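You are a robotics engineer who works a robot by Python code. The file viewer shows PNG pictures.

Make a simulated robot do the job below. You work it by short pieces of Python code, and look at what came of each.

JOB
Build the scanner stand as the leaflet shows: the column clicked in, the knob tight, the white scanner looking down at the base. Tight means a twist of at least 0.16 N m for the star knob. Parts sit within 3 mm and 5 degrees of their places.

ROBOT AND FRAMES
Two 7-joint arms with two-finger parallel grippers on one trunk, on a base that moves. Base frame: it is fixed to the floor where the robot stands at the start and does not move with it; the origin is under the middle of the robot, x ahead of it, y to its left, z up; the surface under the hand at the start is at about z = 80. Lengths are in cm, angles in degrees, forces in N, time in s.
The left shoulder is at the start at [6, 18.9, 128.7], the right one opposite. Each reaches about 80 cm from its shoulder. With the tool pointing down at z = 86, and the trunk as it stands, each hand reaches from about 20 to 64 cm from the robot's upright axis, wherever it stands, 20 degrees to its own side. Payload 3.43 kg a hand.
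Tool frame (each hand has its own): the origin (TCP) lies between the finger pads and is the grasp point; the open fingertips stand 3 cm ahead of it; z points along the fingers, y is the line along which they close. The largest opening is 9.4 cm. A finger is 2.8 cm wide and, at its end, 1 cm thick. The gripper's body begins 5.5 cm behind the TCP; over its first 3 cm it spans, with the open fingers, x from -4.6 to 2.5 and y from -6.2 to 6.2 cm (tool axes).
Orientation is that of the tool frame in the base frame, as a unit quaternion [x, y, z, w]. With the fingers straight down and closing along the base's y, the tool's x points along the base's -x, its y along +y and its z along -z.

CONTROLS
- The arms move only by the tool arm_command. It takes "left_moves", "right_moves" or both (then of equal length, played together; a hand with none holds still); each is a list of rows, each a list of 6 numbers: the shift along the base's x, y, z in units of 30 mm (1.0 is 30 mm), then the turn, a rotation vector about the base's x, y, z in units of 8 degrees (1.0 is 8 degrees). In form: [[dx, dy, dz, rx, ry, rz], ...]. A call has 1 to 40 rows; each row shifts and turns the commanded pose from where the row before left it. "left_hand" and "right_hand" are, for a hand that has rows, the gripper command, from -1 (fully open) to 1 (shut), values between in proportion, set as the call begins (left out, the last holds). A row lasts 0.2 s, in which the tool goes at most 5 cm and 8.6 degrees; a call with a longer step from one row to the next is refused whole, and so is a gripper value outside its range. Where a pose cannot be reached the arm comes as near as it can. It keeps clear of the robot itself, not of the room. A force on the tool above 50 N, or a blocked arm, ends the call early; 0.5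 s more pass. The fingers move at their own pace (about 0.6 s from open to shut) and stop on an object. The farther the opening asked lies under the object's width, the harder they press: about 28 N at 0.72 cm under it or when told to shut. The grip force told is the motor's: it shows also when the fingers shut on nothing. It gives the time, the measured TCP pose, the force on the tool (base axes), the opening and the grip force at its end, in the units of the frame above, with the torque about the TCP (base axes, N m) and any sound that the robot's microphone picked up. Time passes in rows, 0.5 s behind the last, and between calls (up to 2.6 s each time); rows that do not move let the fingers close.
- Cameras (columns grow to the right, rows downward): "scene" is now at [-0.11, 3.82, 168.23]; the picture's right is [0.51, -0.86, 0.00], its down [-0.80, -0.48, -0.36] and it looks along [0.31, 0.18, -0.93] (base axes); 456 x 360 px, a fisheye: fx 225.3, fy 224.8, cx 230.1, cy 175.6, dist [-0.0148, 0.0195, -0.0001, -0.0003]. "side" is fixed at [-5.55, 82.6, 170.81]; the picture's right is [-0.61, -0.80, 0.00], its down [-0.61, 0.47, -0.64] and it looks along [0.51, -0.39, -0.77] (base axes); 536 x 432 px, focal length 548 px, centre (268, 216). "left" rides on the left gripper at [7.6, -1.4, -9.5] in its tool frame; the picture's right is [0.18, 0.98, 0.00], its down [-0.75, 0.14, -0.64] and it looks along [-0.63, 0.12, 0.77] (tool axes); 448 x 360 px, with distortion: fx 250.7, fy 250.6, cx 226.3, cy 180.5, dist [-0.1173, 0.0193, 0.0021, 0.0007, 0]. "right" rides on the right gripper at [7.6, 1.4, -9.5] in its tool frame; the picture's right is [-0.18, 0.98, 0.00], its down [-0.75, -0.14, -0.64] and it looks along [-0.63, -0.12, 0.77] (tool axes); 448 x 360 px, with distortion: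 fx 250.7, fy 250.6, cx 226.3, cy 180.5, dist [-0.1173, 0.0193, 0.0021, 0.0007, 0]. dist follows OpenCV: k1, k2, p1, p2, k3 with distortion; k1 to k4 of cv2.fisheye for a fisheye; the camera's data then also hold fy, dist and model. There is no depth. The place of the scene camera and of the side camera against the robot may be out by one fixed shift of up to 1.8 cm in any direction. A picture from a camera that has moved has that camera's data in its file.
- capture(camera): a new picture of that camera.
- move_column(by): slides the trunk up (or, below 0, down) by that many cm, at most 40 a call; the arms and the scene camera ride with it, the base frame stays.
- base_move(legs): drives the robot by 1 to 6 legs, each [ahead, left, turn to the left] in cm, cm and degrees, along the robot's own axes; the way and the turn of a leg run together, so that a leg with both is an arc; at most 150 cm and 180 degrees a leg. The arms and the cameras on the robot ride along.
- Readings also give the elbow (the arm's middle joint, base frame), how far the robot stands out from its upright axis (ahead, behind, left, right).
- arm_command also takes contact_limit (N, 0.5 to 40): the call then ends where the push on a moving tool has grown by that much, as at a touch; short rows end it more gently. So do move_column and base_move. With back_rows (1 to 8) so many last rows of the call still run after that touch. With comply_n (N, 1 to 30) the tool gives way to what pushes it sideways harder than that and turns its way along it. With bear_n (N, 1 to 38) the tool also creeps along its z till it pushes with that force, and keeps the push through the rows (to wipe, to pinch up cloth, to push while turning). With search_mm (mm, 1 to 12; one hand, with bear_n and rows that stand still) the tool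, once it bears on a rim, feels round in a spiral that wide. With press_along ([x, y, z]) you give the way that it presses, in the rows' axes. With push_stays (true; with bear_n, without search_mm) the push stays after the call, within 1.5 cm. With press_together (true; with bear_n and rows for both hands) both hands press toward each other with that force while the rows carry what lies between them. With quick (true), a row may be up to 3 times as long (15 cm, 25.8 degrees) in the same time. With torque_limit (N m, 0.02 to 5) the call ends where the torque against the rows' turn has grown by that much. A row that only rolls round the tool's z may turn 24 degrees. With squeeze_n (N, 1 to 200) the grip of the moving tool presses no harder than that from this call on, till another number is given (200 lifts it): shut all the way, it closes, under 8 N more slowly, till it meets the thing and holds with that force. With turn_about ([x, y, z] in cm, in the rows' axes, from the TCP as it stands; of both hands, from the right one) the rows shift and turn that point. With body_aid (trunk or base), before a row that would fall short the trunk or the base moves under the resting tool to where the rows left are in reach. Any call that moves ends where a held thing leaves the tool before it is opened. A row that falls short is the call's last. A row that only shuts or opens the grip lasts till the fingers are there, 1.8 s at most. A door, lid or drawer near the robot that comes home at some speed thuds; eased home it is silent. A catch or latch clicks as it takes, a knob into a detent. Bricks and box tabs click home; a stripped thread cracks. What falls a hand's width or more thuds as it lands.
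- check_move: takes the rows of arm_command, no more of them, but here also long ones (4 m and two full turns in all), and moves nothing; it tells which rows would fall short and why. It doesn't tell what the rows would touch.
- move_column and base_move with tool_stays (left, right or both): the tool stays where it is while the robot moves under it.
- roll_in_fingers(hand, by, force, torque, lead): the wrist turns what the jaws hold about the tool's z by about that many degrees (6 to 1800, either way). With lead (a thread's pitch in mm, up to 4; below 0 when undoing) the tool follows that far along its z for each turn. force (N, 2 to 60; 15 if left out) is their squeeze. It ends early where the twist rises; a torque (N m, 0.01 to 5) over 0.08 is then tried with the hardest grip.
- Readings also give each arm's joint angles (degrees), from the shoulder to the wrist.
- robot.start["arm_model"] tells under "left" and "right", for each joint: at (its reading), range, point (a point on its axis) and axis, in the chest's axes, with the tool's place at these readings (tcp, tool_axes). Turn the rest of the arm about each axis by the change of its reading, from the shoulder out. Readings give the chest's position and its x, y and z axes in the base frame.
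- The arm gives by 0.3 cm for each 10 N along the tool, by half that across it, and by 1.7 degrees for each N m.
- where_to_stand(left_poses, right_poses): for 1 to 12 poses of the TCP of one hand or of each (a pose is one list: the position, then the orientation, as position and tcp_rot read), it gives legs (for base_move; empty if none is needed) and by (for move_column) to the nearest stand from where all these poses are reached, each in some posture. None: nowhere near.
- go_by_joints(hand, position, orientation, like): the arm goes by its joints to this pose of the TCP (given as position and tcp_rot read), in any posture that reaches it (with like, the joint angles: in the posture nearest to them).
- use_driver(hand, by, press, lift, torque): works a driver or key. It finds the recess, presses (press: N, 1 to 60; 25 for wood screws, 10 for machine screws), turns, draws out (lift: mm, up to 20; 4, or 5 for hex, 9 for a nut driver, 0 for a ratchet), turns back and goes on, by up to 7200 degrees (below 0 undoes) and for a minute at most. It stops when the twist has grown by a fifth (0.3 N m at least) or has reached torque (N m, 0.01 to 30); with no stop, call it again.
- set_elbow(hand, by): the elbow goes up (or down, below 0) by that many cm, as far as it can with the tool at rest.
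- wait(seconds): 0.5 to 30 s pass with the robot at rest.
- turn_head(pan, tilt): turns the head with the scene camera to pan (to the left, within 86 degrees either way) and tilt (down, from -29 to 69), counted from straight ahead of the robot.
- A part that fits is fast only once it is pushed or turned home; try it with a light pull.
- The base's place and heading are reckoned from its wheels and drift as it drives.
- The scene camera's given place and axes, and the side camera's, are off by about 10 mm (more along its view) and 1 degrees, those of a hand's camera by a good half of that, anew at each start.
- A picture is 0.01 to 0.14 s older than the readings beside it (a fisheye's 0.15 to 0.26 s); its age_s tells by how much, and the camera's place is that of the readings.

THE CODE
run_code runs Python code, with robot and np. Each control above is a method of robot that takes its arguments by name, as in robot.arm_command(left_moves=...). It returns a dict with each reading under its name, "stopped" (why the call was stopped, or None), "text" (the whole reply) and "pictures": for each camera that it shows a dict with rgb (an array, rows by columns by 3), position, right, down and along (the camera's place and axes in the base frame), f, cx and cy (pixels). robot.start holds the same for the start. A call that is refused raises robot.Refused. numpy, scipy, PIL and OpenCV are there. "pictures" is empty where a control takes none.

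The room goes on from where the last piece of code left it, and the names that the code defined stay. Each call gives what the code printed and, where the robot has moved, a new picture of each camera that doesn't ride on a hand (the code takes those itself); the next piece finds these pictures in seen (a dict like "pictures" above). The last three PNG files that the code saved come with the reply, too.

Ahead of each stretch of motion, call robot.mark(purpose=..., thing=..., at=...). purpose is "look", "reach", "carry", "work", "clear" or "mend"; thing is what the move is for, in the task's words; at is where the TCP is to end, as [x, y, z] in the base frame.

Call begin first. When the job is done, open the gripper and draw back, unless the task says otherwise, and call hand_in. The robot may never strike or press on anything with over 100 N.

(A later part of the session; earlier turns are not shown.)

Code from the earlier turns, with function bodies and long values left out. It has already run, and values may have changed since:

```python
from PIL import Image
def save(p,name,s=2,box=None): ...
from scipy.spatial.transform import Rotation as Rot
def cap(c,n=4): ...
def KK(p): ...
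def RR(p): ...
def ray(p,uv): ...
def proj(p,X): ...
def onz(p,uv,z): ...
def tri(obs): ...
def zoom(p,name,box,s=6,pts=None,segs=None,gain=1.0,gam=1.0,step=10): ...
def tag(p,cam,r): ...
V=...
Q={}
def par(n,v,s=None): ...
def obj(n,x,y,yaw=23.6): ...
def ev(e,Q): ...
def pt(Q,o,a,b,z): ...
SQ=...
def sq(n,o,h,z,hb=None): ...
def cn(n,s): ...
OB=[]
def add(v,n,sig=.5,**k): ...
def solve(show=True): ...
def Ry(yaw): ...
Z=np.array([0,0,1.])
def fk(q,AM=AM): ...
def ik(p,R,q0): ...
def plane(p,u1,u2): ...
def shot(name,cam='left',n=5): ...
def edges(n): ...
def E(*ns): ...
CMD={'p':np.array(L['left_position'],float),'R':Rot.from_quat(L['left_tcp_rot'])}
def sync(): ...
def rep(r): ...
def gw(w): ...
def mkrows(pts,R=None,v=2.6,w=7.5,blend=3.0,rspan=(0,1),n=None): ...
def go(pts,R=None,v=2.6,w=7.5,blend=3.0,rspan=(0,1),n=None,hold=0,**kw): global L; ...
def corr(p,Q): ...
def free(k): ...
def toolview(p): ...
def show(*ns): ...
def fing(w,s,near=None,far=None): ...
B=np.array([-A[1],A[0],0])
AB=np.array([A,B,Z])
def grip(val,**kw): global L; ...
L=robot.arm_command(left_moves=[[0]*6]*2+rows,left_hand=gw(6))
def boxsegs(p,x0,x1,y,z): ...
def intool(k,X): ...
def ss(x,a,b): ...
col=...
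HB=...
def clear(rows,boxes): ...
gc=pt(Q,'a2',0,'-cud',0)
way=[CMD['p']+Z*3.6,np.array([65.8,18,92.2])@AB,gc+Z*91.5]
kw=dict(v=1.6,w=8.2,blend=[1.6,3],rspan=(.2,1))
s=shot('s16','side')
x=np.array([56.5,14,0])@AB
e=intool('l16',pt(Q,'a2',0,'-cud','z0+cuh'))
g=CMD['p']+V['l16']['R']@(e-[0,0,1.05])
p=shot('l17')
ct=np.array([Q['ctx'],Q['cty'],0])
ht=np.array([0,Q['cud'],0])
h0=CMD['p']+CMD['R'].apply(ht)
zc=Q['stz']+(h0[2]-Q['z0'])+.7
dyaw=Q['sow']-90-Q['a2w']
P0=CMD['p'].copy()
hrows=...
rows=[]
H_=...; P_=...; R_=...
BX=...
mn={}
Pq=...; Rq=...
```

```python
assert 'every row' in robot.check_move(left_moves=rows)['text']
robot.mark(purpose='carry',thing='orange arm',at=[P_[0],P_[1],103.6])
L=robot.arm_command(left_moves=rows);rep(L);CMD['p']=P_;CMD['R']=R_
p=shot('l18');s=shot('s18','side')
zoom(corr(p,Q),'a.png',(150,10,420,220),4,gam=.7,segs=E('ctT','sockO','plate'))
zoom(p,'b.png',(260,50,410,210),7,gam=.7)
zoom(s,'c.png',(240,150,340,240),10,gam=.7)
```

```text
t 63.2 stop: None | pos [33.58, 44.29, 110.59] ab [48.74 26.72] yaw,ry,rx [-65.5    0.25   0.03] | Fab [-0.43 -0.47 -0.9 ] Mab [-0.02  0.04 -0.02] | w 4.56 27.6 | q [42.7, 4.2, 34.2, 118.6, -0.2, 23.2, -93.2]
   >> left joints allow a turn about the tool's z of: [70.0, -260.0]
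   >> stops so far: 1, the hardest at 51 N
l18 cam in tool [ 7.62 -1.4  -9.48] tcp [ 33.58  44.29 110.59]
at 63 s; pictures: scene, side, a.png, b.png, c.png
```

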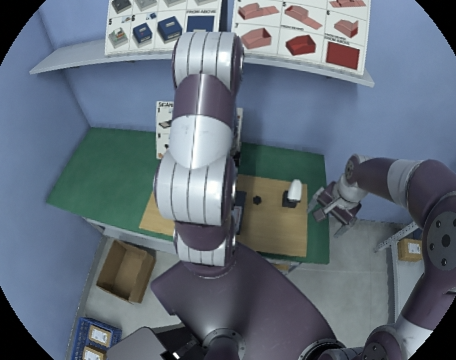

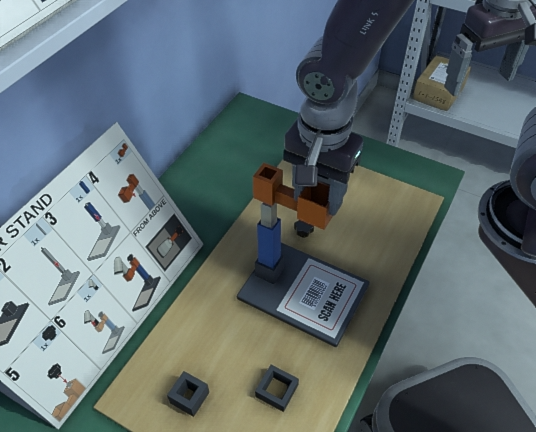

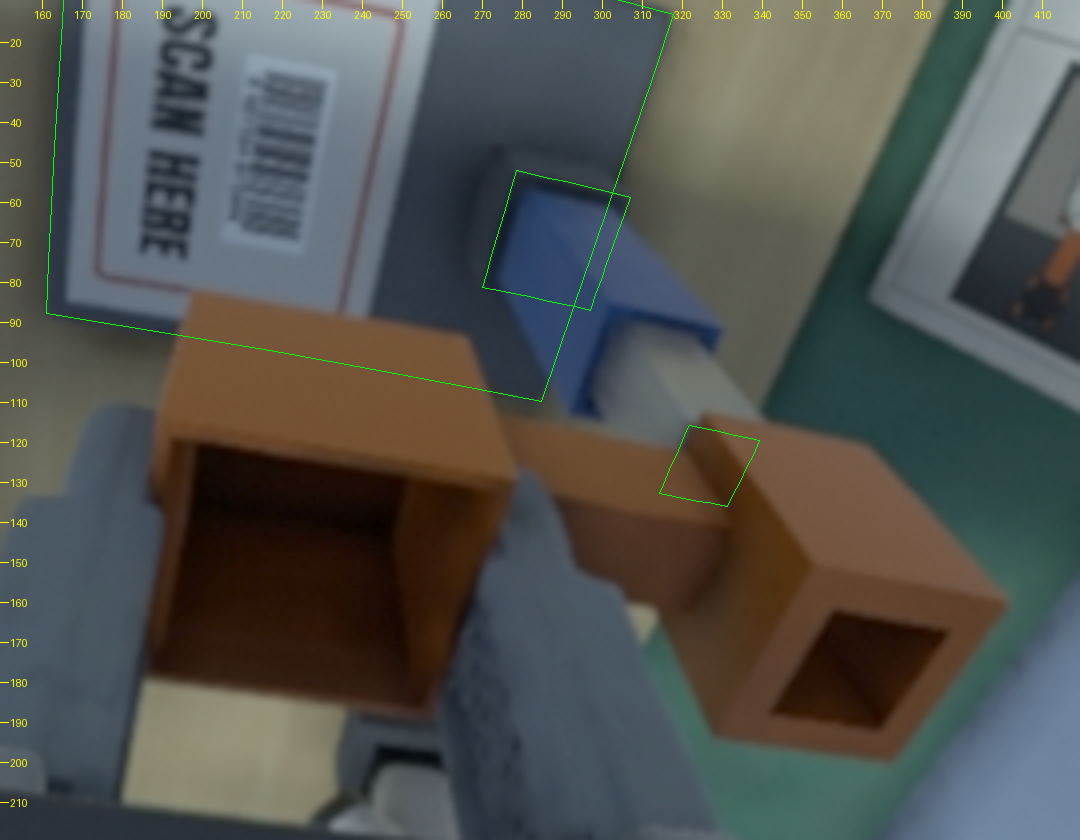

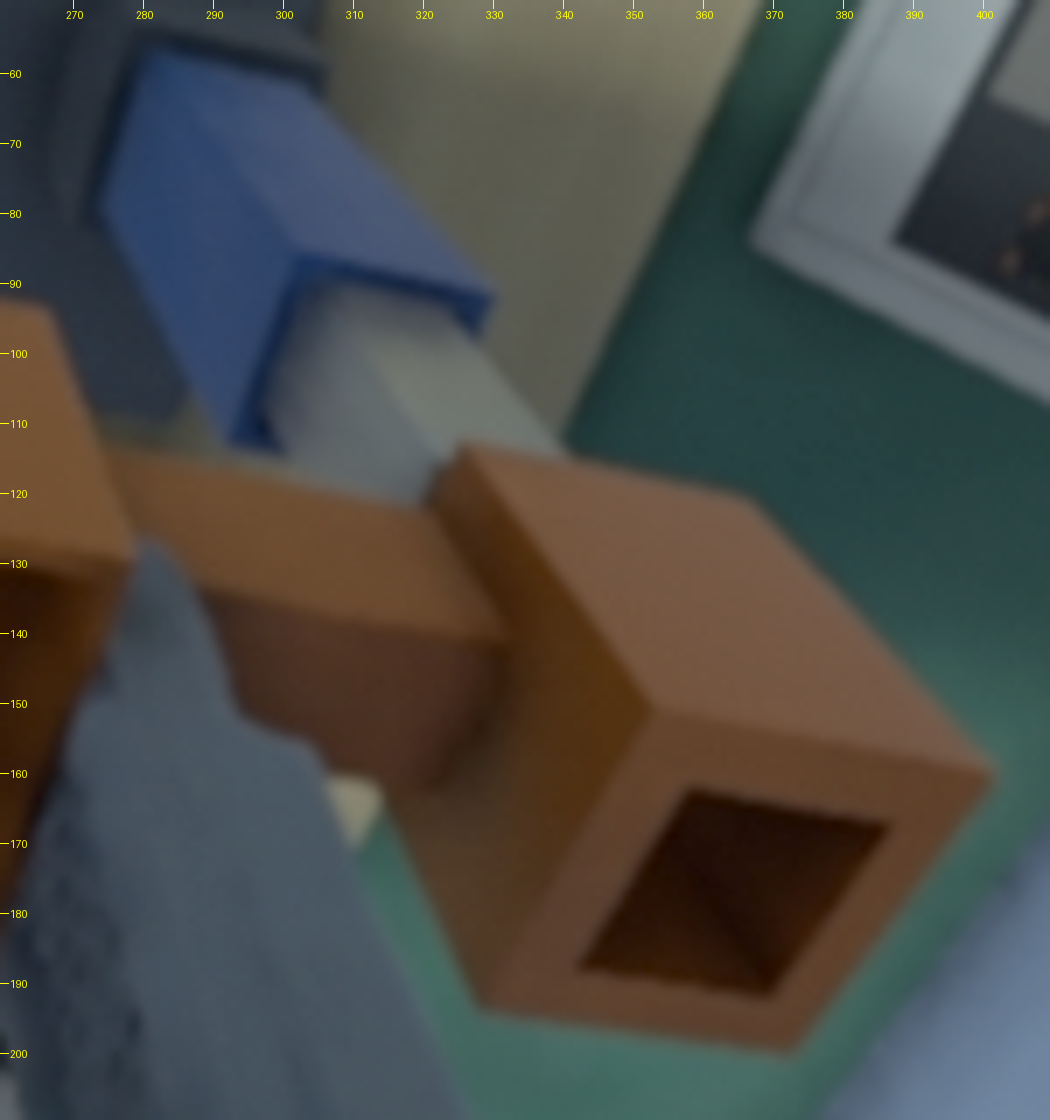

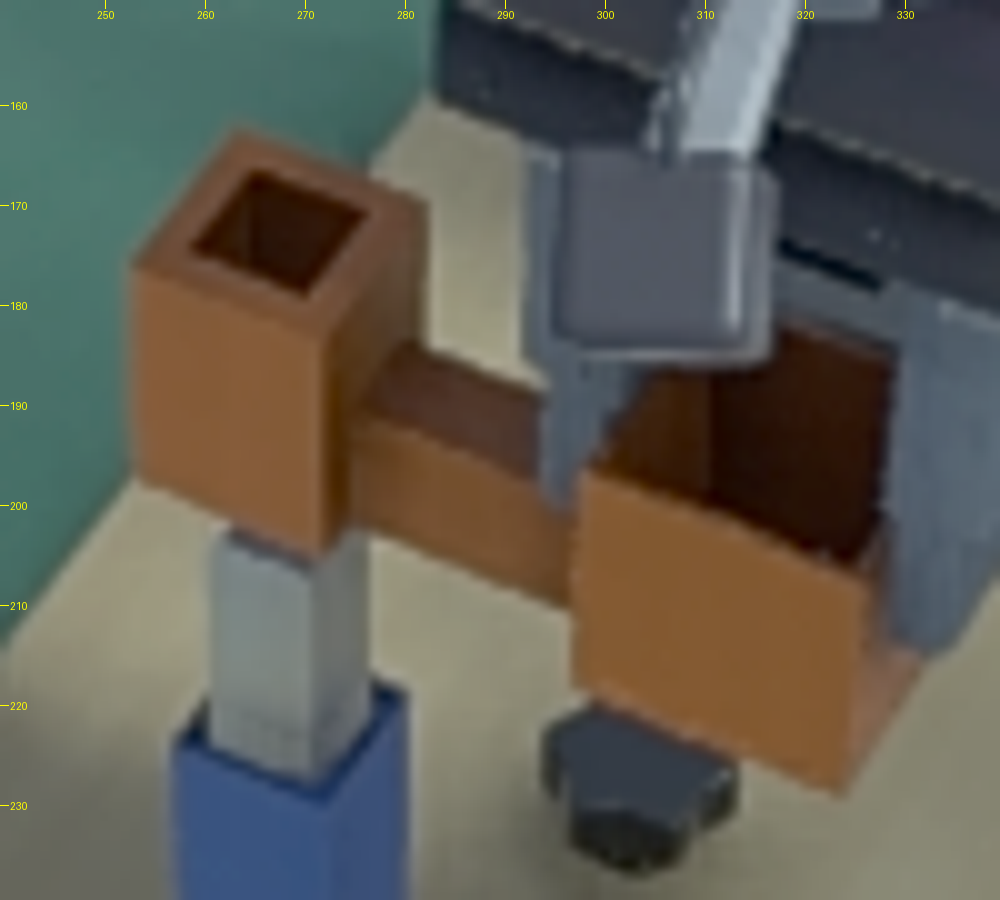

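```python
free('l18')
obj('a3',41.3,47.7,-65.6);par('a3z',104.6)
sq('hubO3','a3','aro','a3z+arh');sq('hubI3','a3','ari','a3z+arh');sq('hubB3','a3','aro','a3z');SQ['cupT3']=('a3',)+SQ['cupT'][1:5]+('a3z+cuh',);SQ['cupB3']=SQ['cupT3'][:5]+('a3z',)
add('l18','hubO3',mm=(352.7,150.3),mp=(402,159.7),pp=(372.5,200.5),pm=(327.7,193.7));add('l18','hubI3',mm=(358,161.7),mp=(387,167.3),pp=(369.7,192),pm=(342,188));add('l18','hubB3',mm=(325.5,112.5),mp=(366.5,120.5));add('l18','cupB3',mm=(197,81.7),mp=(266.5,93.5))
add('s0','hubO3',mp=(252.3,176),mm=(271.5,183.5),pm=(282,170),pp=(263.2,162));add('s0','hubI3',mp=(258.3,174.5),mm=(270,179.3),pm=(276.5,170.7),pp=(264.8,166.3));add('s0','hubB3',mp=(253,197.3),mm=(271.5,205.7));add('s0','cupB3',mp=(296.7,218),mm=(323.8,229.5));add('s0','cupT3',mp=(297.7,196),mm=(326,207.7))
obj('sv',41.3,47.7,24.1);sq('svT','sv','slo','z0+soh+slh');sq('svB','sv','slo','z0+soh')
add('l18','svT',mp=(302,85.7),pp=(330.3,91.7),mm=(291.5,112.7));add('l18','svB',.8,mp=(280.7,56.7),pp=(302.7,61.3),mm=(274,79));add('s0','svT',pp=(256.7,223.3),mp=(271.5,230),mm=(280.3,218.5));add('l18','label',.8,mm=(165.7,85))
par('cw',.97,.05)
for i,(v,a,b,uv) in enumerate([('l18','cw','cw',(328.5,98.5)),('l18','cw','cw',(341,114)),('l18','-cw','cw',(309.5,97.5)),('l18','-cw','cw',(322,115)),('s0','cw','cw',(260.4,215)),('s0','-cw','-cw',(276.3,210)),('s0','-cw','cw',(270.6,218))]):
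    par(f'ez{i}',100);OB.append((v,('ct',a,b,f'ez{i}'),uv,.4,'edge'))
solve(False);show('ctx','cty','ctz','ctw','sow','a3x','a3y','a3z','a3w','cw','ari','svx','svy','svw','stz')
dd=pt(Q,'ct',0,0,'ctz')-pt(Q,'a3',0,0,'a3z');print(AB@dd, Q['z0']+Q['soh']+Q['slh'])
for o in OB[-50:]:
    e=proj(corr(V[o[0]],Q),pt(Q,*o[1]))[0]-o[2]
    if np.abs(e).max()>.6: print(o[0],o[4],e)
```

```text
ctx=41.30, cty=47.73, ctz=102.64, ctw=24.63, sow=24.23, a3x=41.22, a3y=47.91, a3z=104.58, a3w=-65.42, cw=1.02, ari=1.01, svx=41.28, svy=47.70, svw=23.72, stz=103.94
[-0.   -0.19 -1.95] 97.71100779706507
l16 lobe [-0.95 -0.  ]
s0 knob2 [-0.6   0.14]
l18 svTmp [ 0.04 -0.82]
l18 svBpp [-0.2   0.73]
l18 labelmm [ 0.16 -0.63]
at 63 s; pictures: none, as the robot has not moved
```

```python
sync();g=CMD['p']-B*.15;zs=CMD['p'][2]-(Q['a3z']-97.71);print(zs)
go([g-Z*1.0,np.r_[g[:2],zs-.35]],Rot.from_euler('z',-.3,degrees=True)*CMD['R'],v=.35,blend=.4,rspan=(0,.2),contact_limit=6)
p=shot('l19');s=shot('s19','side')
zoom(p,'a.png',(260,50,410,210),6,gam=.7)
zoom(s,'b.png',(240,170,340,270),9,gam=.7)
```

```text
103.7168684345328
t 68.2 stop: stopped in row 23 (left hand): the force on the tool changed by as much as was asked; the commanded pose now lies on the row's line, as far along as the tool got | pos [33.49, 44.28, 104.06] ab [48.65 26.75] yaw,ry,rx [-66.08   0.38  -0.16] | Fab [-1.63  0.51 -0.7 ] Mab [0.03 0.1  0.05] | w 4.56 27.8 | q [42.6, 14.1, 40.8, 113.7, -0.4, 11.8, -93.3]
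   >> left joints allow a turn about the tool's z of: [80.0, -260.0]
   >> stops so far: 1, the hardest at 51 N
   >> stopped in row 23 (left hand): the force on the tool changed by as much as was asked; the commanded pose now lies on the row's line, as far along as the tool got
l19 cam in tool [ 7.41 -1.36 -9.36] tcp [ 33.49  44.28 104.06]
at 68 s; pictures: scene, side, a.png, b.png
```

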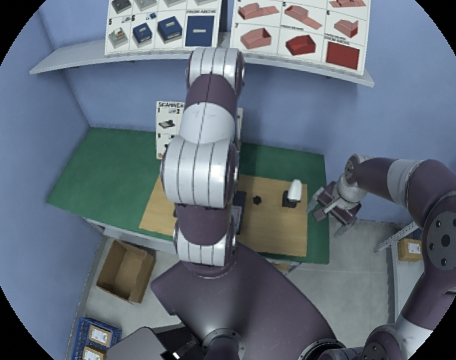

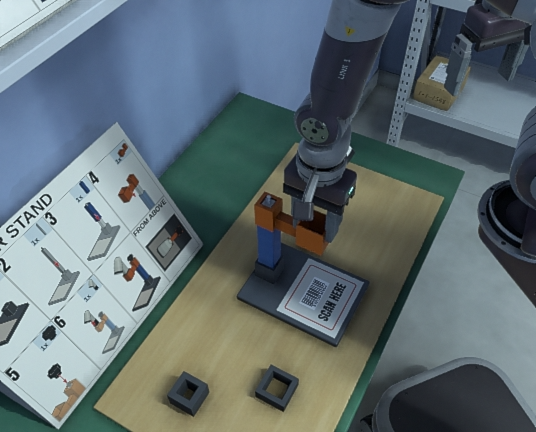

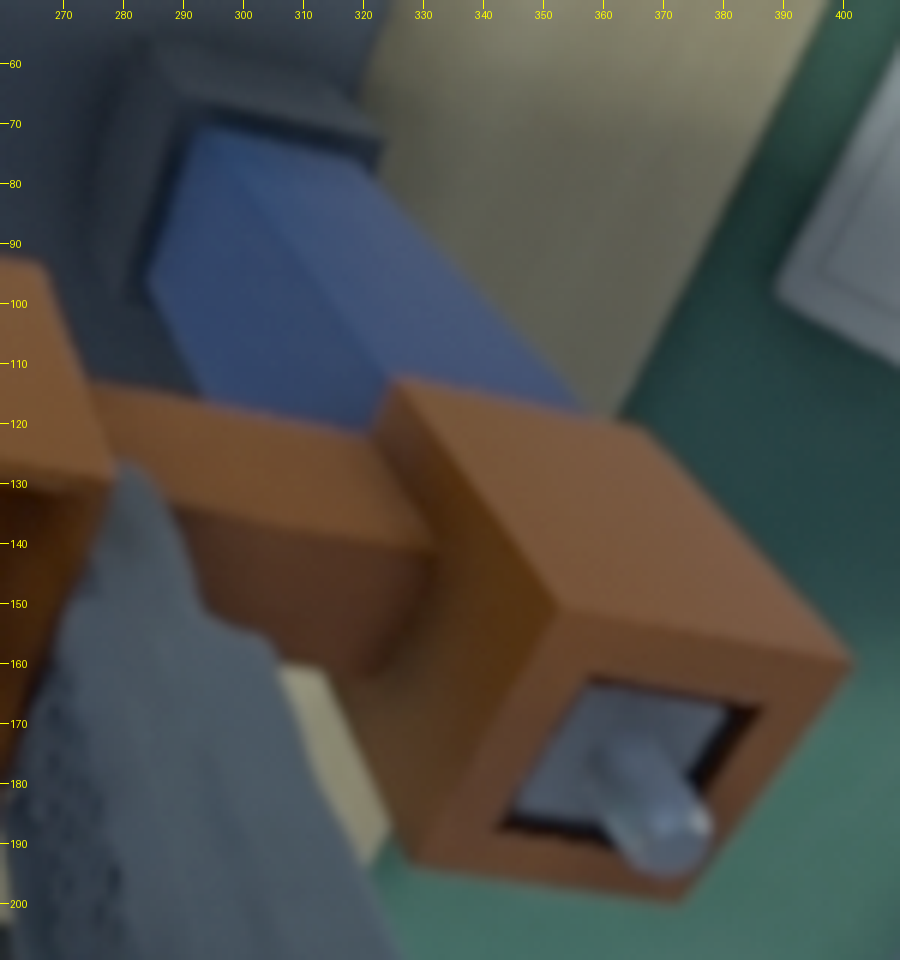

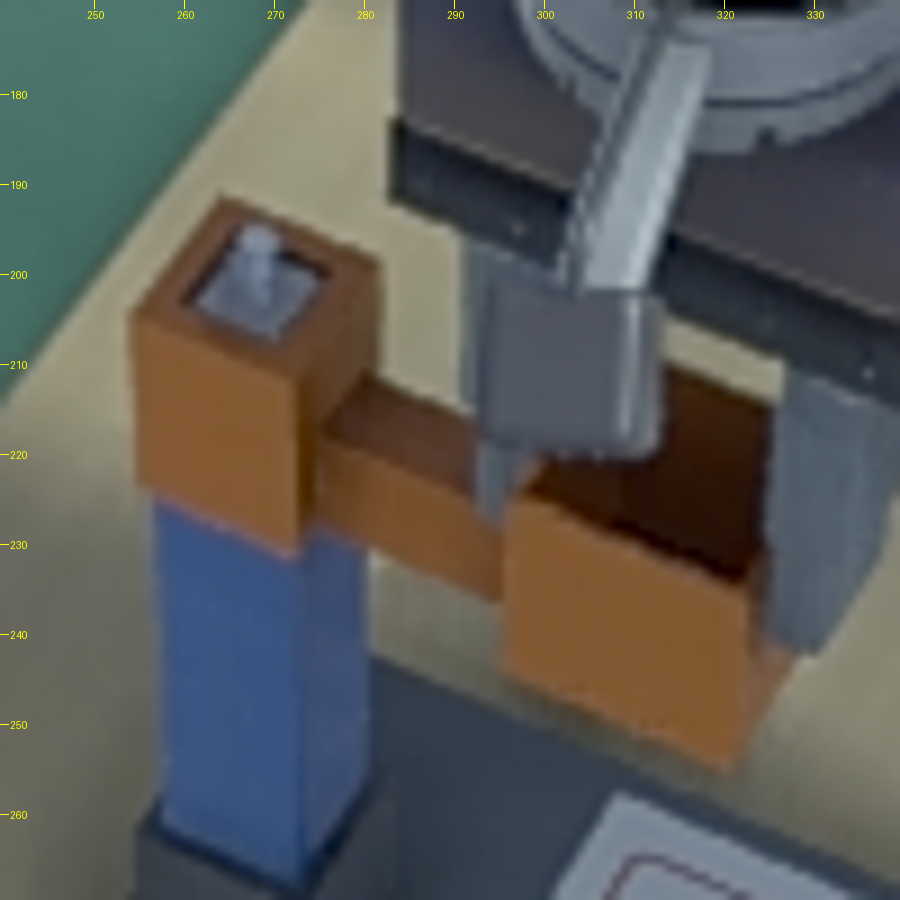

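```python
free('l19')
obj('a4',41.3,47.7,-65.8);par('a4z',97.8)
sq('hubO4','a4','aro','a4z+arh');sq('hubI4','a4','ari','a4z+arh');sq('hubB4','a4','aro','a4z');SQ['cupT4']=('a4',)+SQ['cupT'][1:5]+('a4z+cuh',);SQ['cupB4']=SQ['cupT4'][:5]+('a4z',)
add('l19','hubO4',mm=(352.7,150.2),mp=(401.7,159.5),pp=(372.7,200.3),pm=(327.7,193.5));add('l19','hubI4',mm=(358,161.7),mp=(386.7,167.2),pm=(342,187.7));add('l19','hubB4',mm=(325.5,111.7),mp=(366.5,120.3))
add('s0','hubO4',mp=(253.7,204.3),mm=(272.2,212),pm=(281.8,198.8),pp=(264.2,191));add('s0','hubB4',mp=(254.7,223.5),mm=(272.3,231.8));add('s0','cupB4',mp=(295.3,243.7),mm=(320.5,255.7));add('s0','cupT4',mp=(296,224),mm=(322.7,236))
add('l19','svB',.6,mp=(292.7,70.3),pp=(319.5,76.3),mm=(283.7,96));add('l19','sockO',.8,pp=(324,72.7));add('l19','ctT',pp=(381,167),mm=(345,184.3))
OB.append(('l19',('ct',0,0,'stz'),(371,190),.8,'stud'))
solve(False);show('ctx','cty','ctz','a4x','a4y','a4z','a4w','arh','stz','cw');print('sleeve top',Q['z0']+Q['soh']+Q['slh'])
ims=[np.array(zoom(corr(V[k],Q),None,(248,188,292,245),14,gam=.7,segs=E('svT','hubB4'))) for k in('s18','s19')];Image.fromarray(np.hstack(ims)).save('a.png')
```

```text
ctx=41.30, cty=47.74, ctz=102.63, a4x=41.30, a4y=47.76, a4z=97.84, a4w=-65.95, arh=4.95, stz=103.91, cw=1.02
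sleeve top 97.74434412436185
at 68 s; pictures: a.png
```

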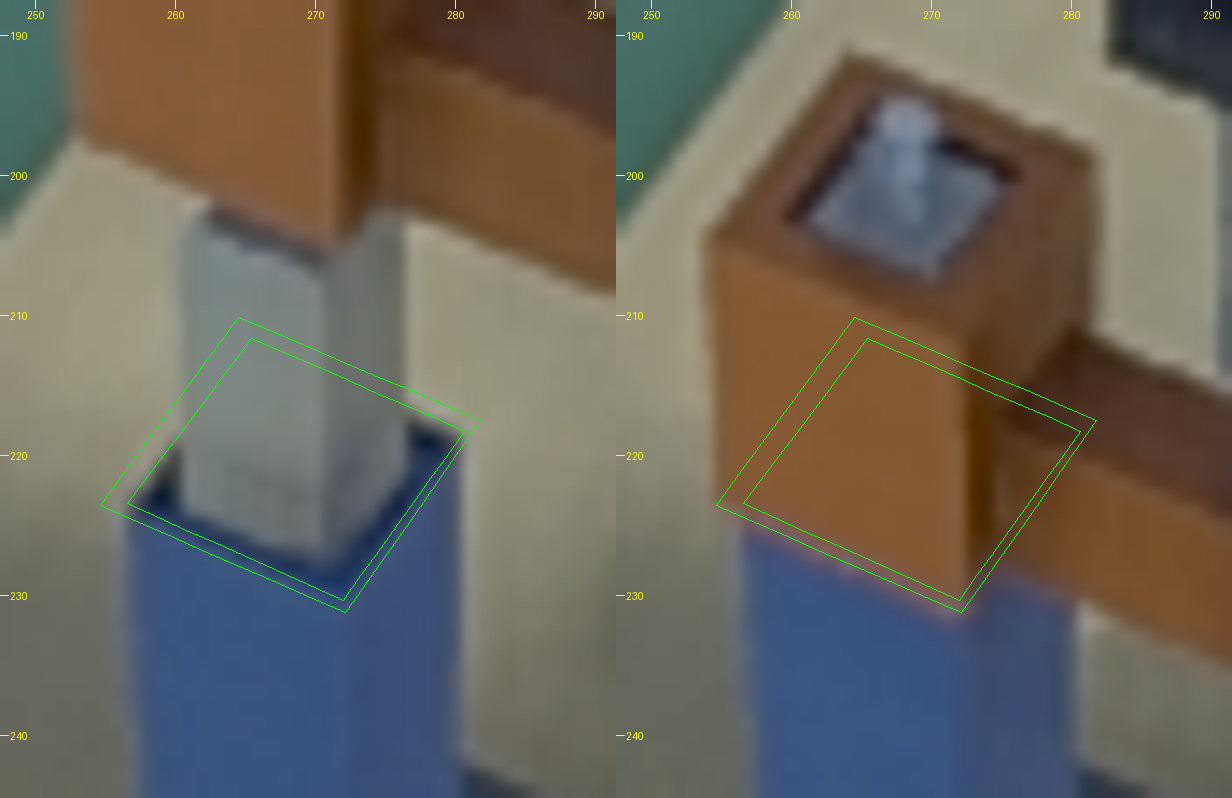

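```python
kn=np.array([Q['k2x'],Q['k2y'],0]);ky=Q['k2w']+30
robot.mark(purpose='clear',thing='orange arm',at=[33.5,44.3,109])
grip(gw(6.2));sync()
robot.mark(purpose='reach',thing='star knob',at=[kn[0],kn[1],85.1])
g=CMD['p']*[1,1,0]
go([g+Z*109.5,kn+Z*108.5,kn+Z*89.3],Ry(ky),blend=[2.5,5],rspan=(.1,.9),v=2.4,w=8.2)
p=shot('l20');s=shot('s20','side')
def ring(o,r,z,n=24): 
    c=[pt(Q,o,r*np.cos(t),r*np.sin(t),z) for t in np.linspace(0,2*np.pi,n+1)+np.pi/2];return list(zip(c[:-1],c[1:]))
zoom(corr(p,Q),'a.png',(160,60,300,170),8,gam=.7,segs=ring('k2',Q['knr'],'z0+knh',6))
zoom(s,'b.png',(230,150,350,290),7,gam=.7)
```

```text
t 69.0 stop: None | pos [33.52, 44.28, 104.06] ab [48.68 26.73] yaw,ry,rx [-65.92   0.54  -0.2 ] | Fab [ 0.59 -0.15  0.1 ] Mab [0.   0.   0.01] | w 6.18 0.1 | q [42.6, 14.2, 40.7, 113.6, -0.3, 11.9, -93.3]
   >> left_mean force: [-0.03, -0.22, -0.21]
   >> right_mean force: [-0.1, 0.07, -0.04]
   >> left joints allow a turn about the tool's z of: [80.0, -260.0]
   >> stops so far: 1, the hardest at 51 N
t 73.2 stop: None | pos [45.45, 35.85, 89.26] ab [56.13 14.17] yaw,ry,rx [41.94  0.23  0.28] | Fab [-0.08  0.8  -0.1 ] Mab [0.01 0.03 0.01] | w 6.18 0.1 | q [21.7, 50.3, 38.1, 81.1, -1.8, 10.6, 36.8]
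   >> left joints allow a turn about the tool's z of: [210.0, -130.0]
   >> stops so far: 1, the hardest at 51 N
l20 cam in tool [ 7.61 -1.47 -9.38] tcp [45.45 35.85 89.26]
at 73 s; pictures: scene, side, a.png, b.png
```

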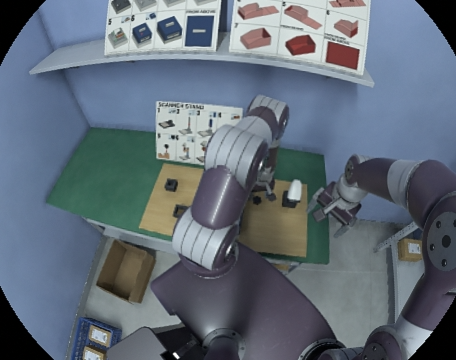

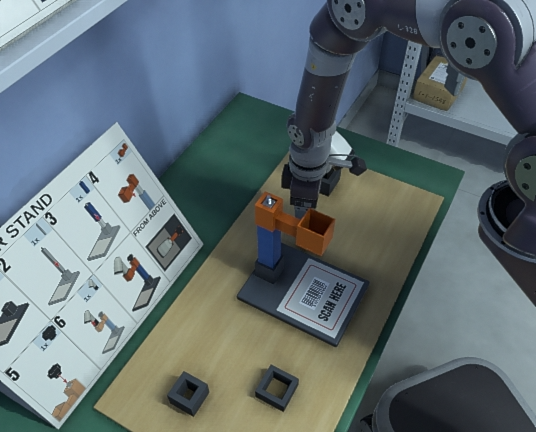

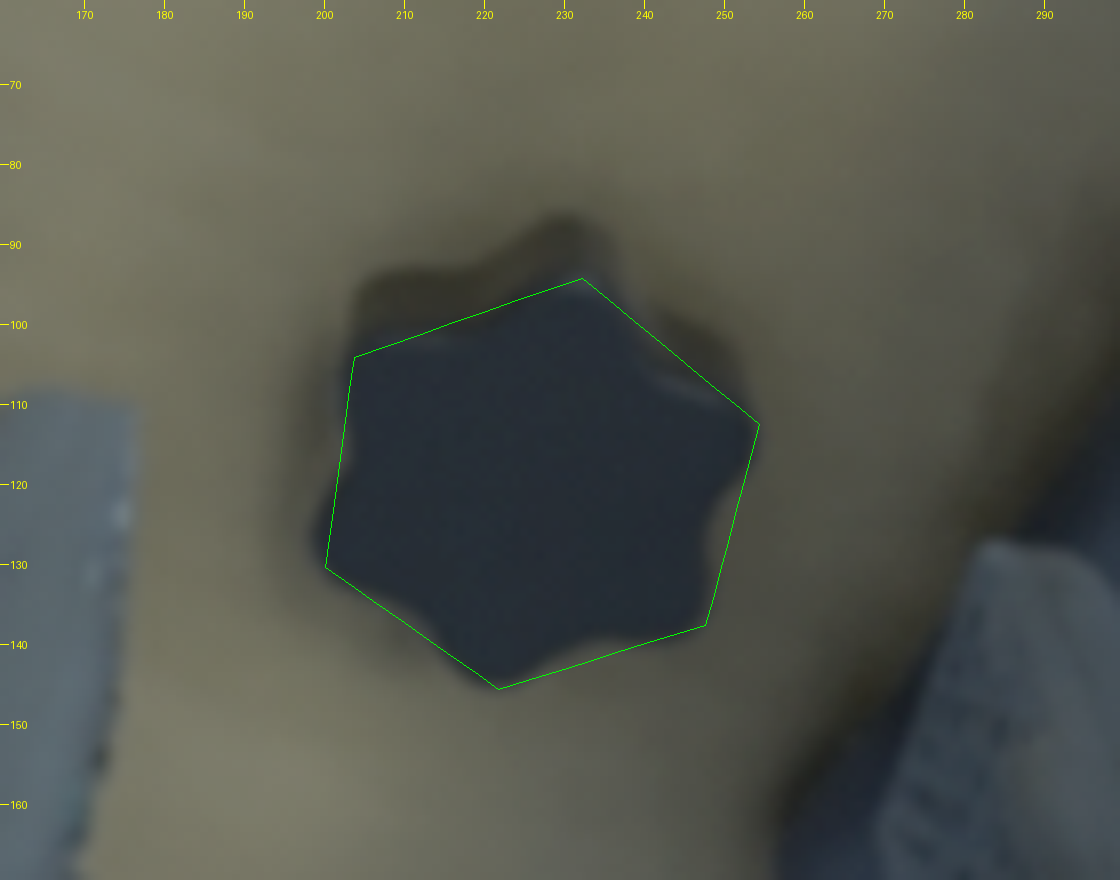

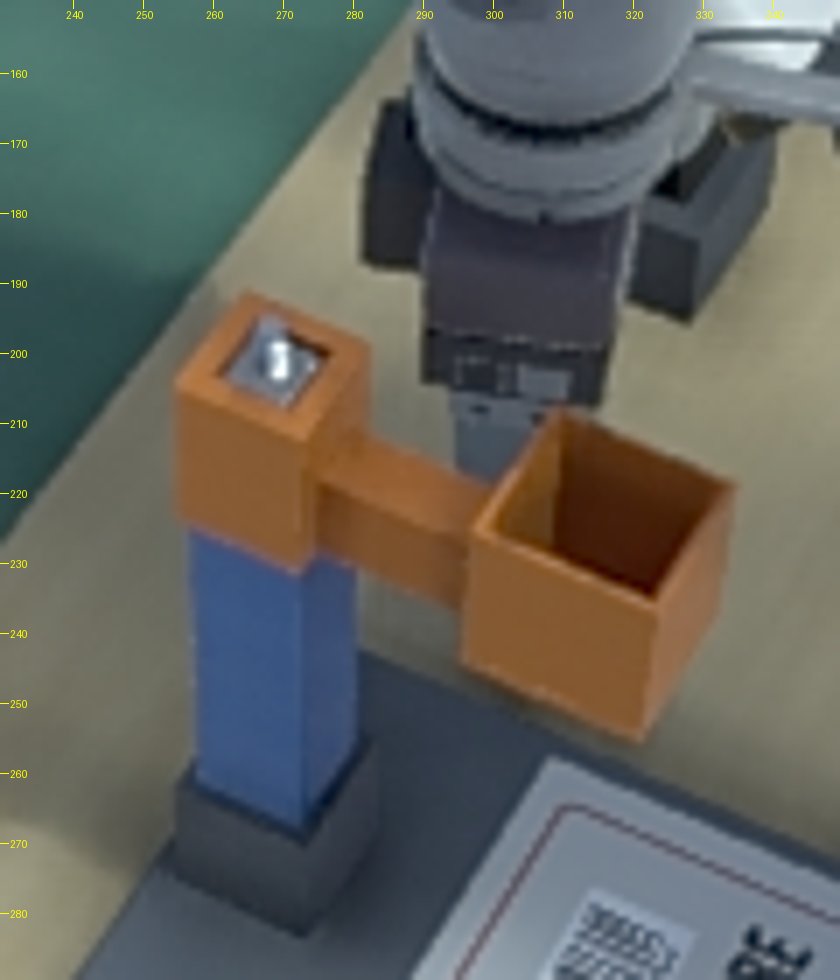

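```python
free('l20')
L6=[(231.5,95),(254.5,113.5),(247,138),(221.5,145.5),(198.8,129),(203,103.5)]
pp_=[('k2',f'knr*{np.cos(an):.5f}',f'knr*{np.sin(an):.5f}','z0+knh') for an in np.radians(90-60*np.arange(6))]
pr=proj(corr(V['l20'],Q),[pt(Q,*x) for x in pp_])
for uv in L6: OB.append(('l20',pp_[np.linalg.norm(pr-uv,axis=1).argmin()],uv,1,'lobe'))
solve(False);show('k2x','k2y','k2w','knr','knh','z0')
e=intool('l20',pt(Q,'k2',0,0,'z0+knh'));print(e)
sync();g=CMD['p']+V['l20']['R']@e+Z*1.3
go(g,Ry(Q['k2w']+30),v=.55,contact_limit=4,left_hand=gw(5.4))
assert not L['stopped']
grip(1)
p=shot('l21');knTCP=np.array(L['left_position']);knR=Rot.from_quat(L['left_tcp_rot'])
assert 3.3<L['left_grip_width']<4.1
ct=np.array([Q['ctx'],Q['cty'],0]);kb=knTCP[2]-Q['z0'];zc=Q['stz']+kb+.8;sync();g=CMD['p']*[1,1,0]
robot.mark(purpose='carry',thing='star knob',at=[ct[0],ct[1],zc-1.2])
go([g+Z*97,ct-B*9+Z*(zc+.5),ct+Z*zc],Ry(174),blend=[5,4],rspan=(.06,1),v=2.0,w=8.4) if False else None
rows,_=mkrows([g+Z*97,ct-B*9+Z*(zc+.5),ct+Z*zc],Ry(174),blend=[5,4],rspan=(.06,1),v=2.0,w=8.4)
col=np.vstack([col,[ct+np.array([a,b,z])@AB for a in np.arange(-10.8,1.8,.5) for b in(-2.1,0,2.1) for z in np.arange(97.8,102.9,1)]])
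HB['fing']=(-1.4,1.4,3.4,-5.5,3);HB['knob']=(-2,2,2,1.3,4)
clear(rows,HB)
zoom(p,'a.png',(150,70,310,210),6,gam=.6)
```

```text
k2x=45.52, k2y=35.99, k2w=11.39, knr=2.01, knh=2.68, z0=80.87
[-0.16  0.03  5.65]
t 75.5 stop: None | pos [45.6, 36.18, 84.75] ab [56.4  14.41] yaw,ry,rx [41.33  0.   -0.  ] | Fab [0.59 0.83 0.2 ] Mab [-0.02 -0.    0.01] | w 5.34 0.1 | q [22.2, 58.9, 37.6, 74.6, -0.1, 8.7, 34.1]
   >> left joints allow a turn about the tool's z of: [200.0, -140.0]
   >> stops so far: 1, the hardest at 51 N
t 76.6 stop: None | pos [45.55, 36.13, 84.73] ab [56.33 14.38] yaw,ry,rx [41.33  0.07 -0.15] | Fab [ 0.33 -0.48  0.9 ] Mab [ 0.01  0.01 -0.01] | w 3.6 28.2 | q [22.2, 59.0, 37.5, 74.5, 0.6, 9.0, 33.5]
   >> left_mean force: [0.07, 0.28, 0.22]
   >> right_mean force: [0.02, -0.05, 0.11]
   >> left joints allow a turn about the tool's z of: [200.0, -140.0]
   >> stops so far: 1, the hardest at 51 N
l21 cam in tool [ 7.7  -1.47 -9.57] tcp [45.55 36.13 84.73]
fing [6.7 6.7 6.7 6.8 6.8 6.9 7.  7.1 7.1 7.1 6.9 6.1 5.  3.9 3.2 2.1 1.7 1.6 1.6]
body [ 5.2  5.   4.9  4.9  5.1  5.2  5.4  5.6  6.3  7.3  8.5  9.5 10.3 10.6 10.5 10.3 10.2 10.1 10.1]
rear [ 7.4  7.1  6.5  6.1  5.7  5.3  5.   4.9  5.4  6.4  7.7  8.8  9.9 10.6 10.9 10.8 10.7 10.6 10.6]
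wrist [ 5.7  5.6  5.4  5.2  5.2  5.7  6.8  8.1  9.6 11.2 12.4 13.7 14.8 15.6 15.8 15.8 15.7 15.6 15.6]
cam [ 7.6  7.7  8.2  8.8  9.3  9.9 10.4 11.  11.8 12.8 13.7 14.2 14.7 14.7 14.1 13.3 12.7 12.3 12.2]
knob [7.8 7.8 7.6 7.5 7.7 7.9 7.7 7.1 6.9 6.7 6.3 5.6 4.6 3.4 2.3 1.2 0.7 0.6 0.6]
at 77 s; pictures: scene, side, a.png
```

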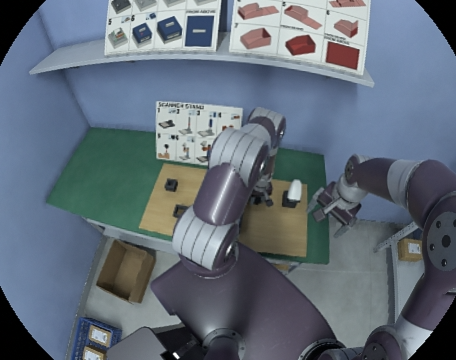

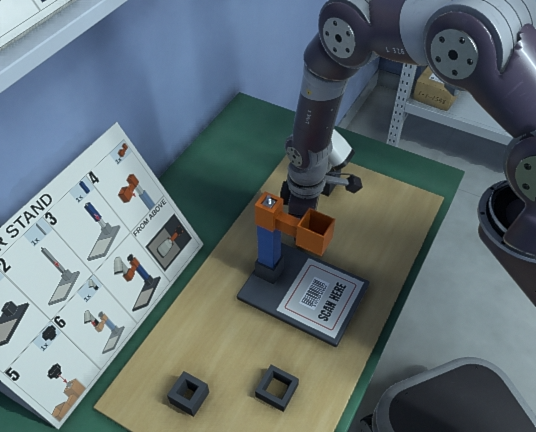

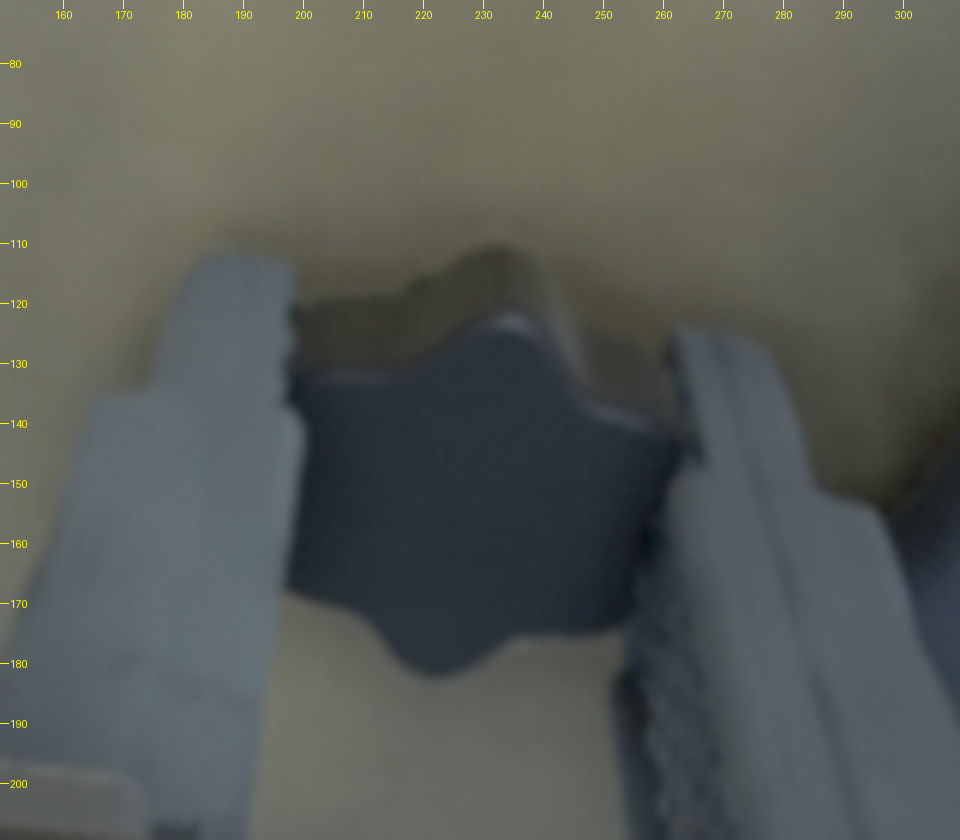

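```python
go([g+Z*97,ct-B*9+Z*(zc+.5),ct+Z*zc],Ry(174),blend=[5,4],rspan=(.06,1),v=2.0,w=8.4)
p=shot('l22');s=shot('s22','side')
t=corr(V['t'],Q)
def tz(uv,z): d=ray(t,uv);return t['position']+d*((z-t['position'][2])/d[:,2])[:,None]
for z in(1.1,1.2,1.3): X=tz([(235,122.3),(222,182.3)],z);print(z,X.mean(0),np.linalg.norm(X[0]-X[1]))
zoom(corr(p,Q),'a.png',(140,10,320,210),5,gam=.6,segs=E('hubO4','hubB4','sockO','cupT4','plate'))
zoom(p,'b.png',(170,50,290,190),7,gam=.6)
zoom(s,'c.png',(235,150,305,240),10,gam=.7)
print(intool('l22',pt(Q,'ct',0,0,'stz')))
```

```text
t 81.0 stop: None | pos [41.43, 47.61, 108.58] ab [57.26 26.54] yaw,ry,rx [173.81   0.34   0.13] | Fab [0.57 0.29 0.3 ] Mab [-0.03  0.   -0.01] | w 3.6 28.8 | q [41.6, 19.4, 31.3, 99.8, -0.4, 29.7, 147.4]
   >> left joints allow a turn about the tool's z of: [320.0, -20.0]
   >> stops so far: 1, the hardest at 51 N
l22 cam in tool [ 7.58 -1.46 -9.47] tcp [ 41.43  47.61 108.58]
1.1 [0.13 0.06 1.1 ] 4.001901144174273
1.2 [0.07 0.07 1.2 ] 4.037132257365131
1.3 [0.   0.08 1.3 ] 4.072363370555991
[-0.14 -0.16  4.64]
at 81 s; pictures: scene, side, a.png, b.png, c.png
```

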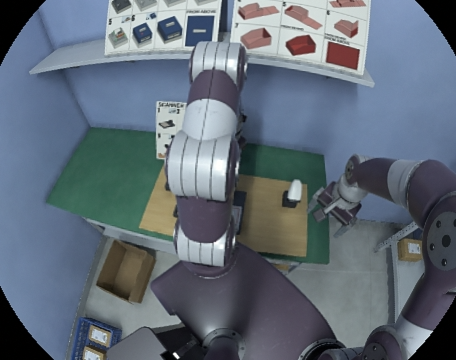

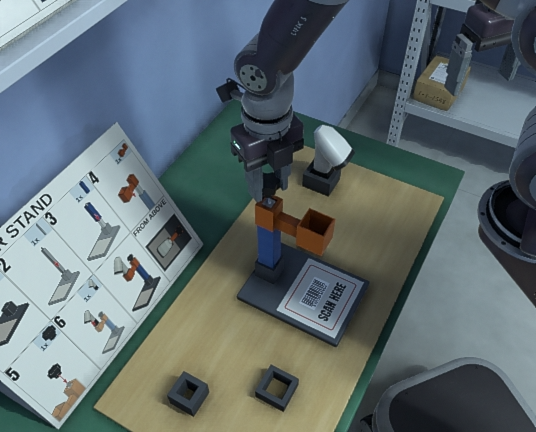

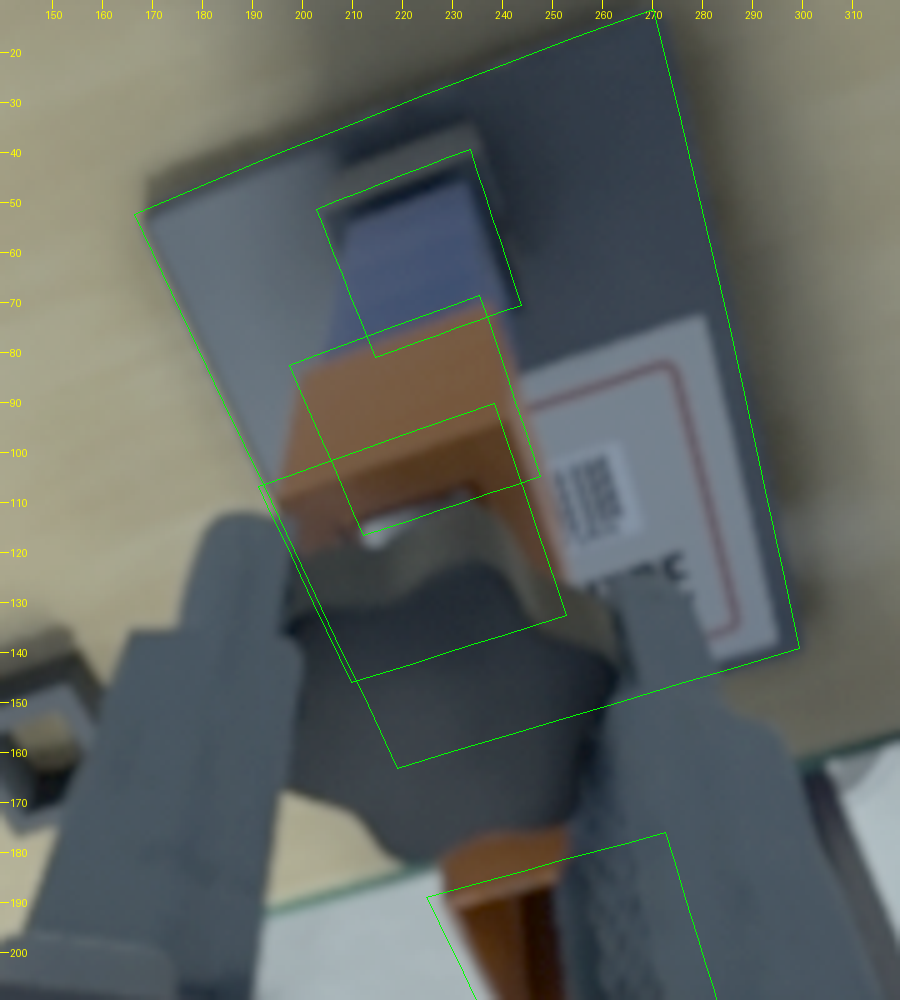

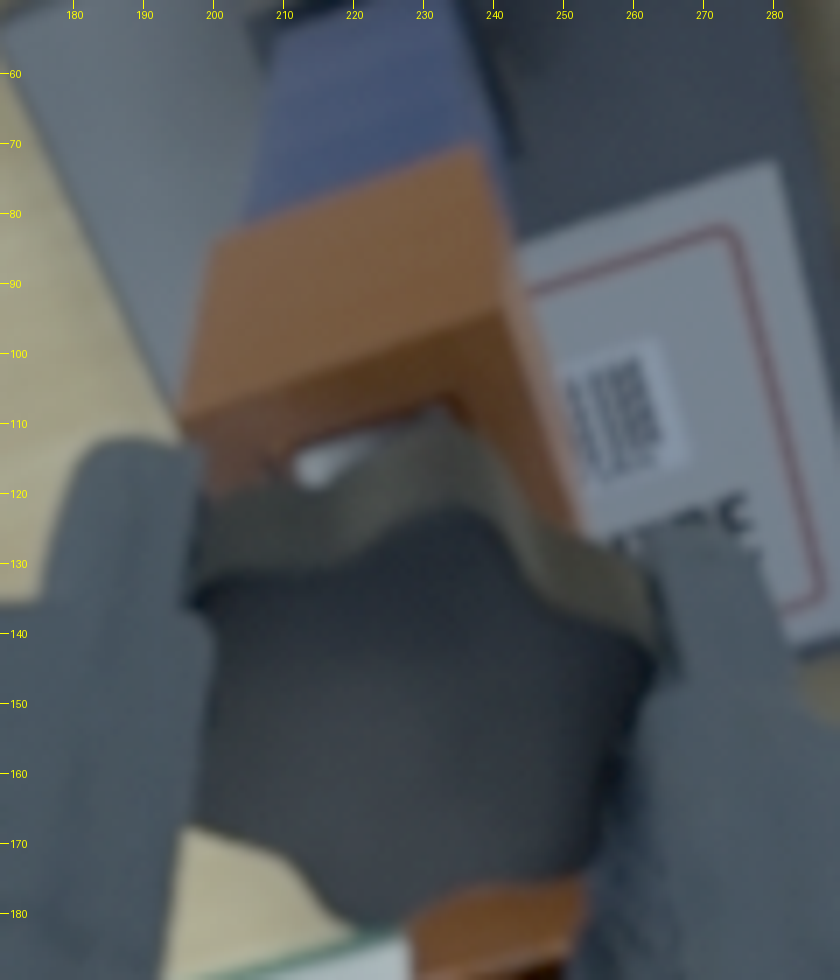

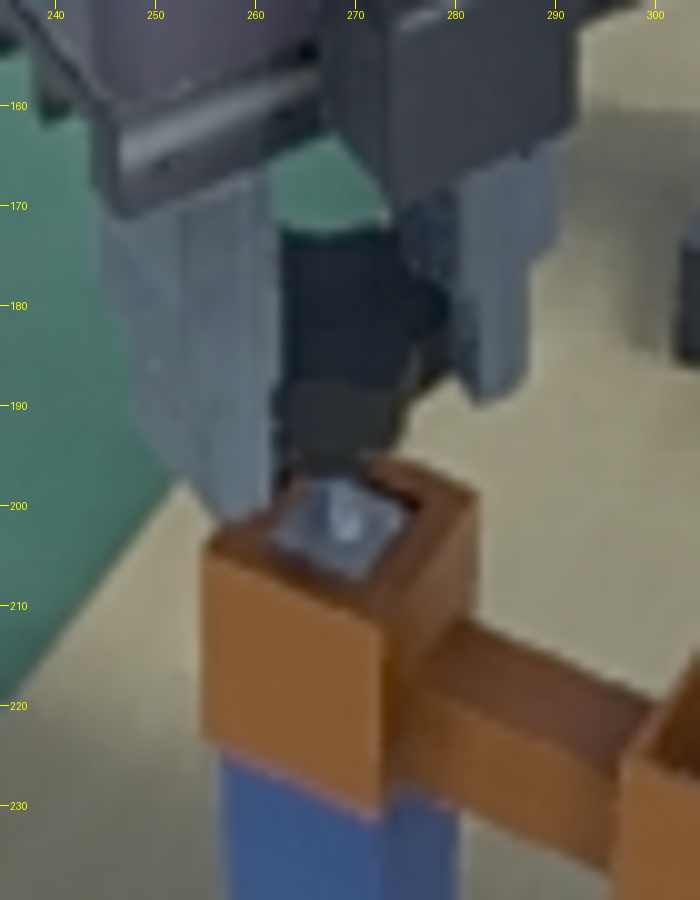

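```python
free('l22')
obj('a5',41.25,47.7,-65.8);par('a5z',97.8)
sq('hubO5','a5','aro','a5z+arh');sq('hubI5','a5','ari','a5z+arh');sq('hubB5','a5','aro','a5z');SQ['cupT5']=('a5',)+SQ['cupT'][1:5]+('a5z+cuh',);SQ['cupB5']=SQ['cupT5'][:5]+('a5z',)
add('l22','hubO5',mp=(194.7,109),pp=(241,93));add('l22','hubB5',mp=(200,84),pp=(238,69.7));add('l22','hubI5',.8,mp=(206.5,114),pp=(235,105.3));add('l22','label',pm=(280,72.3),mm=(295.5,137.5))
add('s0','hubO5',mp=(254.3,204.7),mm=(272.8,212.5),pm=(282.5,199),pp=(264.8,191.2));add('s0','hubB5',mp=(255,223.7),mm=(272.3,232));add('s0','cupB5',mp=(295.3,244.3),mm=(321,255.8));add('s0','cupT5',mp=(296.7,224.7),mm=(323.3,236.3),pm=(334.5,219),pp=(309.3,207.7))
solve(False);show('a5x','a5y','a5z','a5w','ctx','cty','left_tx','left_ty','left_tz','stz')
t=corr(V['t'],Q);X=tz([(235,122.3),(222,182.3)],1.17);print(X.mean(0),np.linalg.norm(X[0]-X[1]))
e=intool('l22',pt(Q,'a5',0,0,'stz'));print(e, AB@V['l22']['R']@e)
```

```text
a5x=41.21, a5y=47.68, a5z=97.75, a5w=-66.40, ctx=41.29, cty=47.72, left_tx=0.15, left_ty=-0.07, left_tz=-0.78, stz=103.94
[0.09 0.06 1.17] 4.033181915181528
[-0.28  0.02  4.59] [-0.27  0.14 -4.59]
at 81 s; pictures: none, as the robot has not moved
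```

```python
sync();g=CMD['p']+V['l22']['R']@np.array([-.35,-.01,0]);print(g, 'touch rim at',CMD['p'][2]-4.59+3.85)
go([g-Z*.35,g-Z*1.7],v=.16,blend=.15,contact_limit=3)
p=shot('l23');s=shot('s23','side')
zoom(p,'a.png',(170,50,290,190),7,gam=.6)
zoom(s,'b.png',(235,150,305,240),10,gam=.7)
```

```text
[ 41.08  47.66 108.58] touch rim at 107.83999999999999
t 83.8 stop: stopped in row 12 (left hand): the force on the tool changed by as much as was asked; the commanded pose now lies on the row's line, as far along as the tool got | pos [41.16, 47.68, 107.39] ab [57.04 26.72] yaw,ry,rx [173.81   0.22   0.13] | Fab [ 1.77 -0.46  1.1 ] Mab [ 0.02 -0.05  0.02] | w 3.6 28.3 | q [42.0, 20.3, 32.4, 100.0, -0.2, 27.4, 146.9]
   >> left joints allow a turn about the tool's z of: [310.0, -20.0]
   >> stops so far: 1, the hardest at 51 N
   >> stopped in row 12 (left hand): the force on the tool changed by as much as was asked; the commanded pose now lies on the row's line, as far along as the tool got
l23 cam in tool [ 7.51 -1.46 -9.38] tcp [ 41.16  47.68 107.39]
at 84 s; pictures: scene, side, a.png, b.png
```

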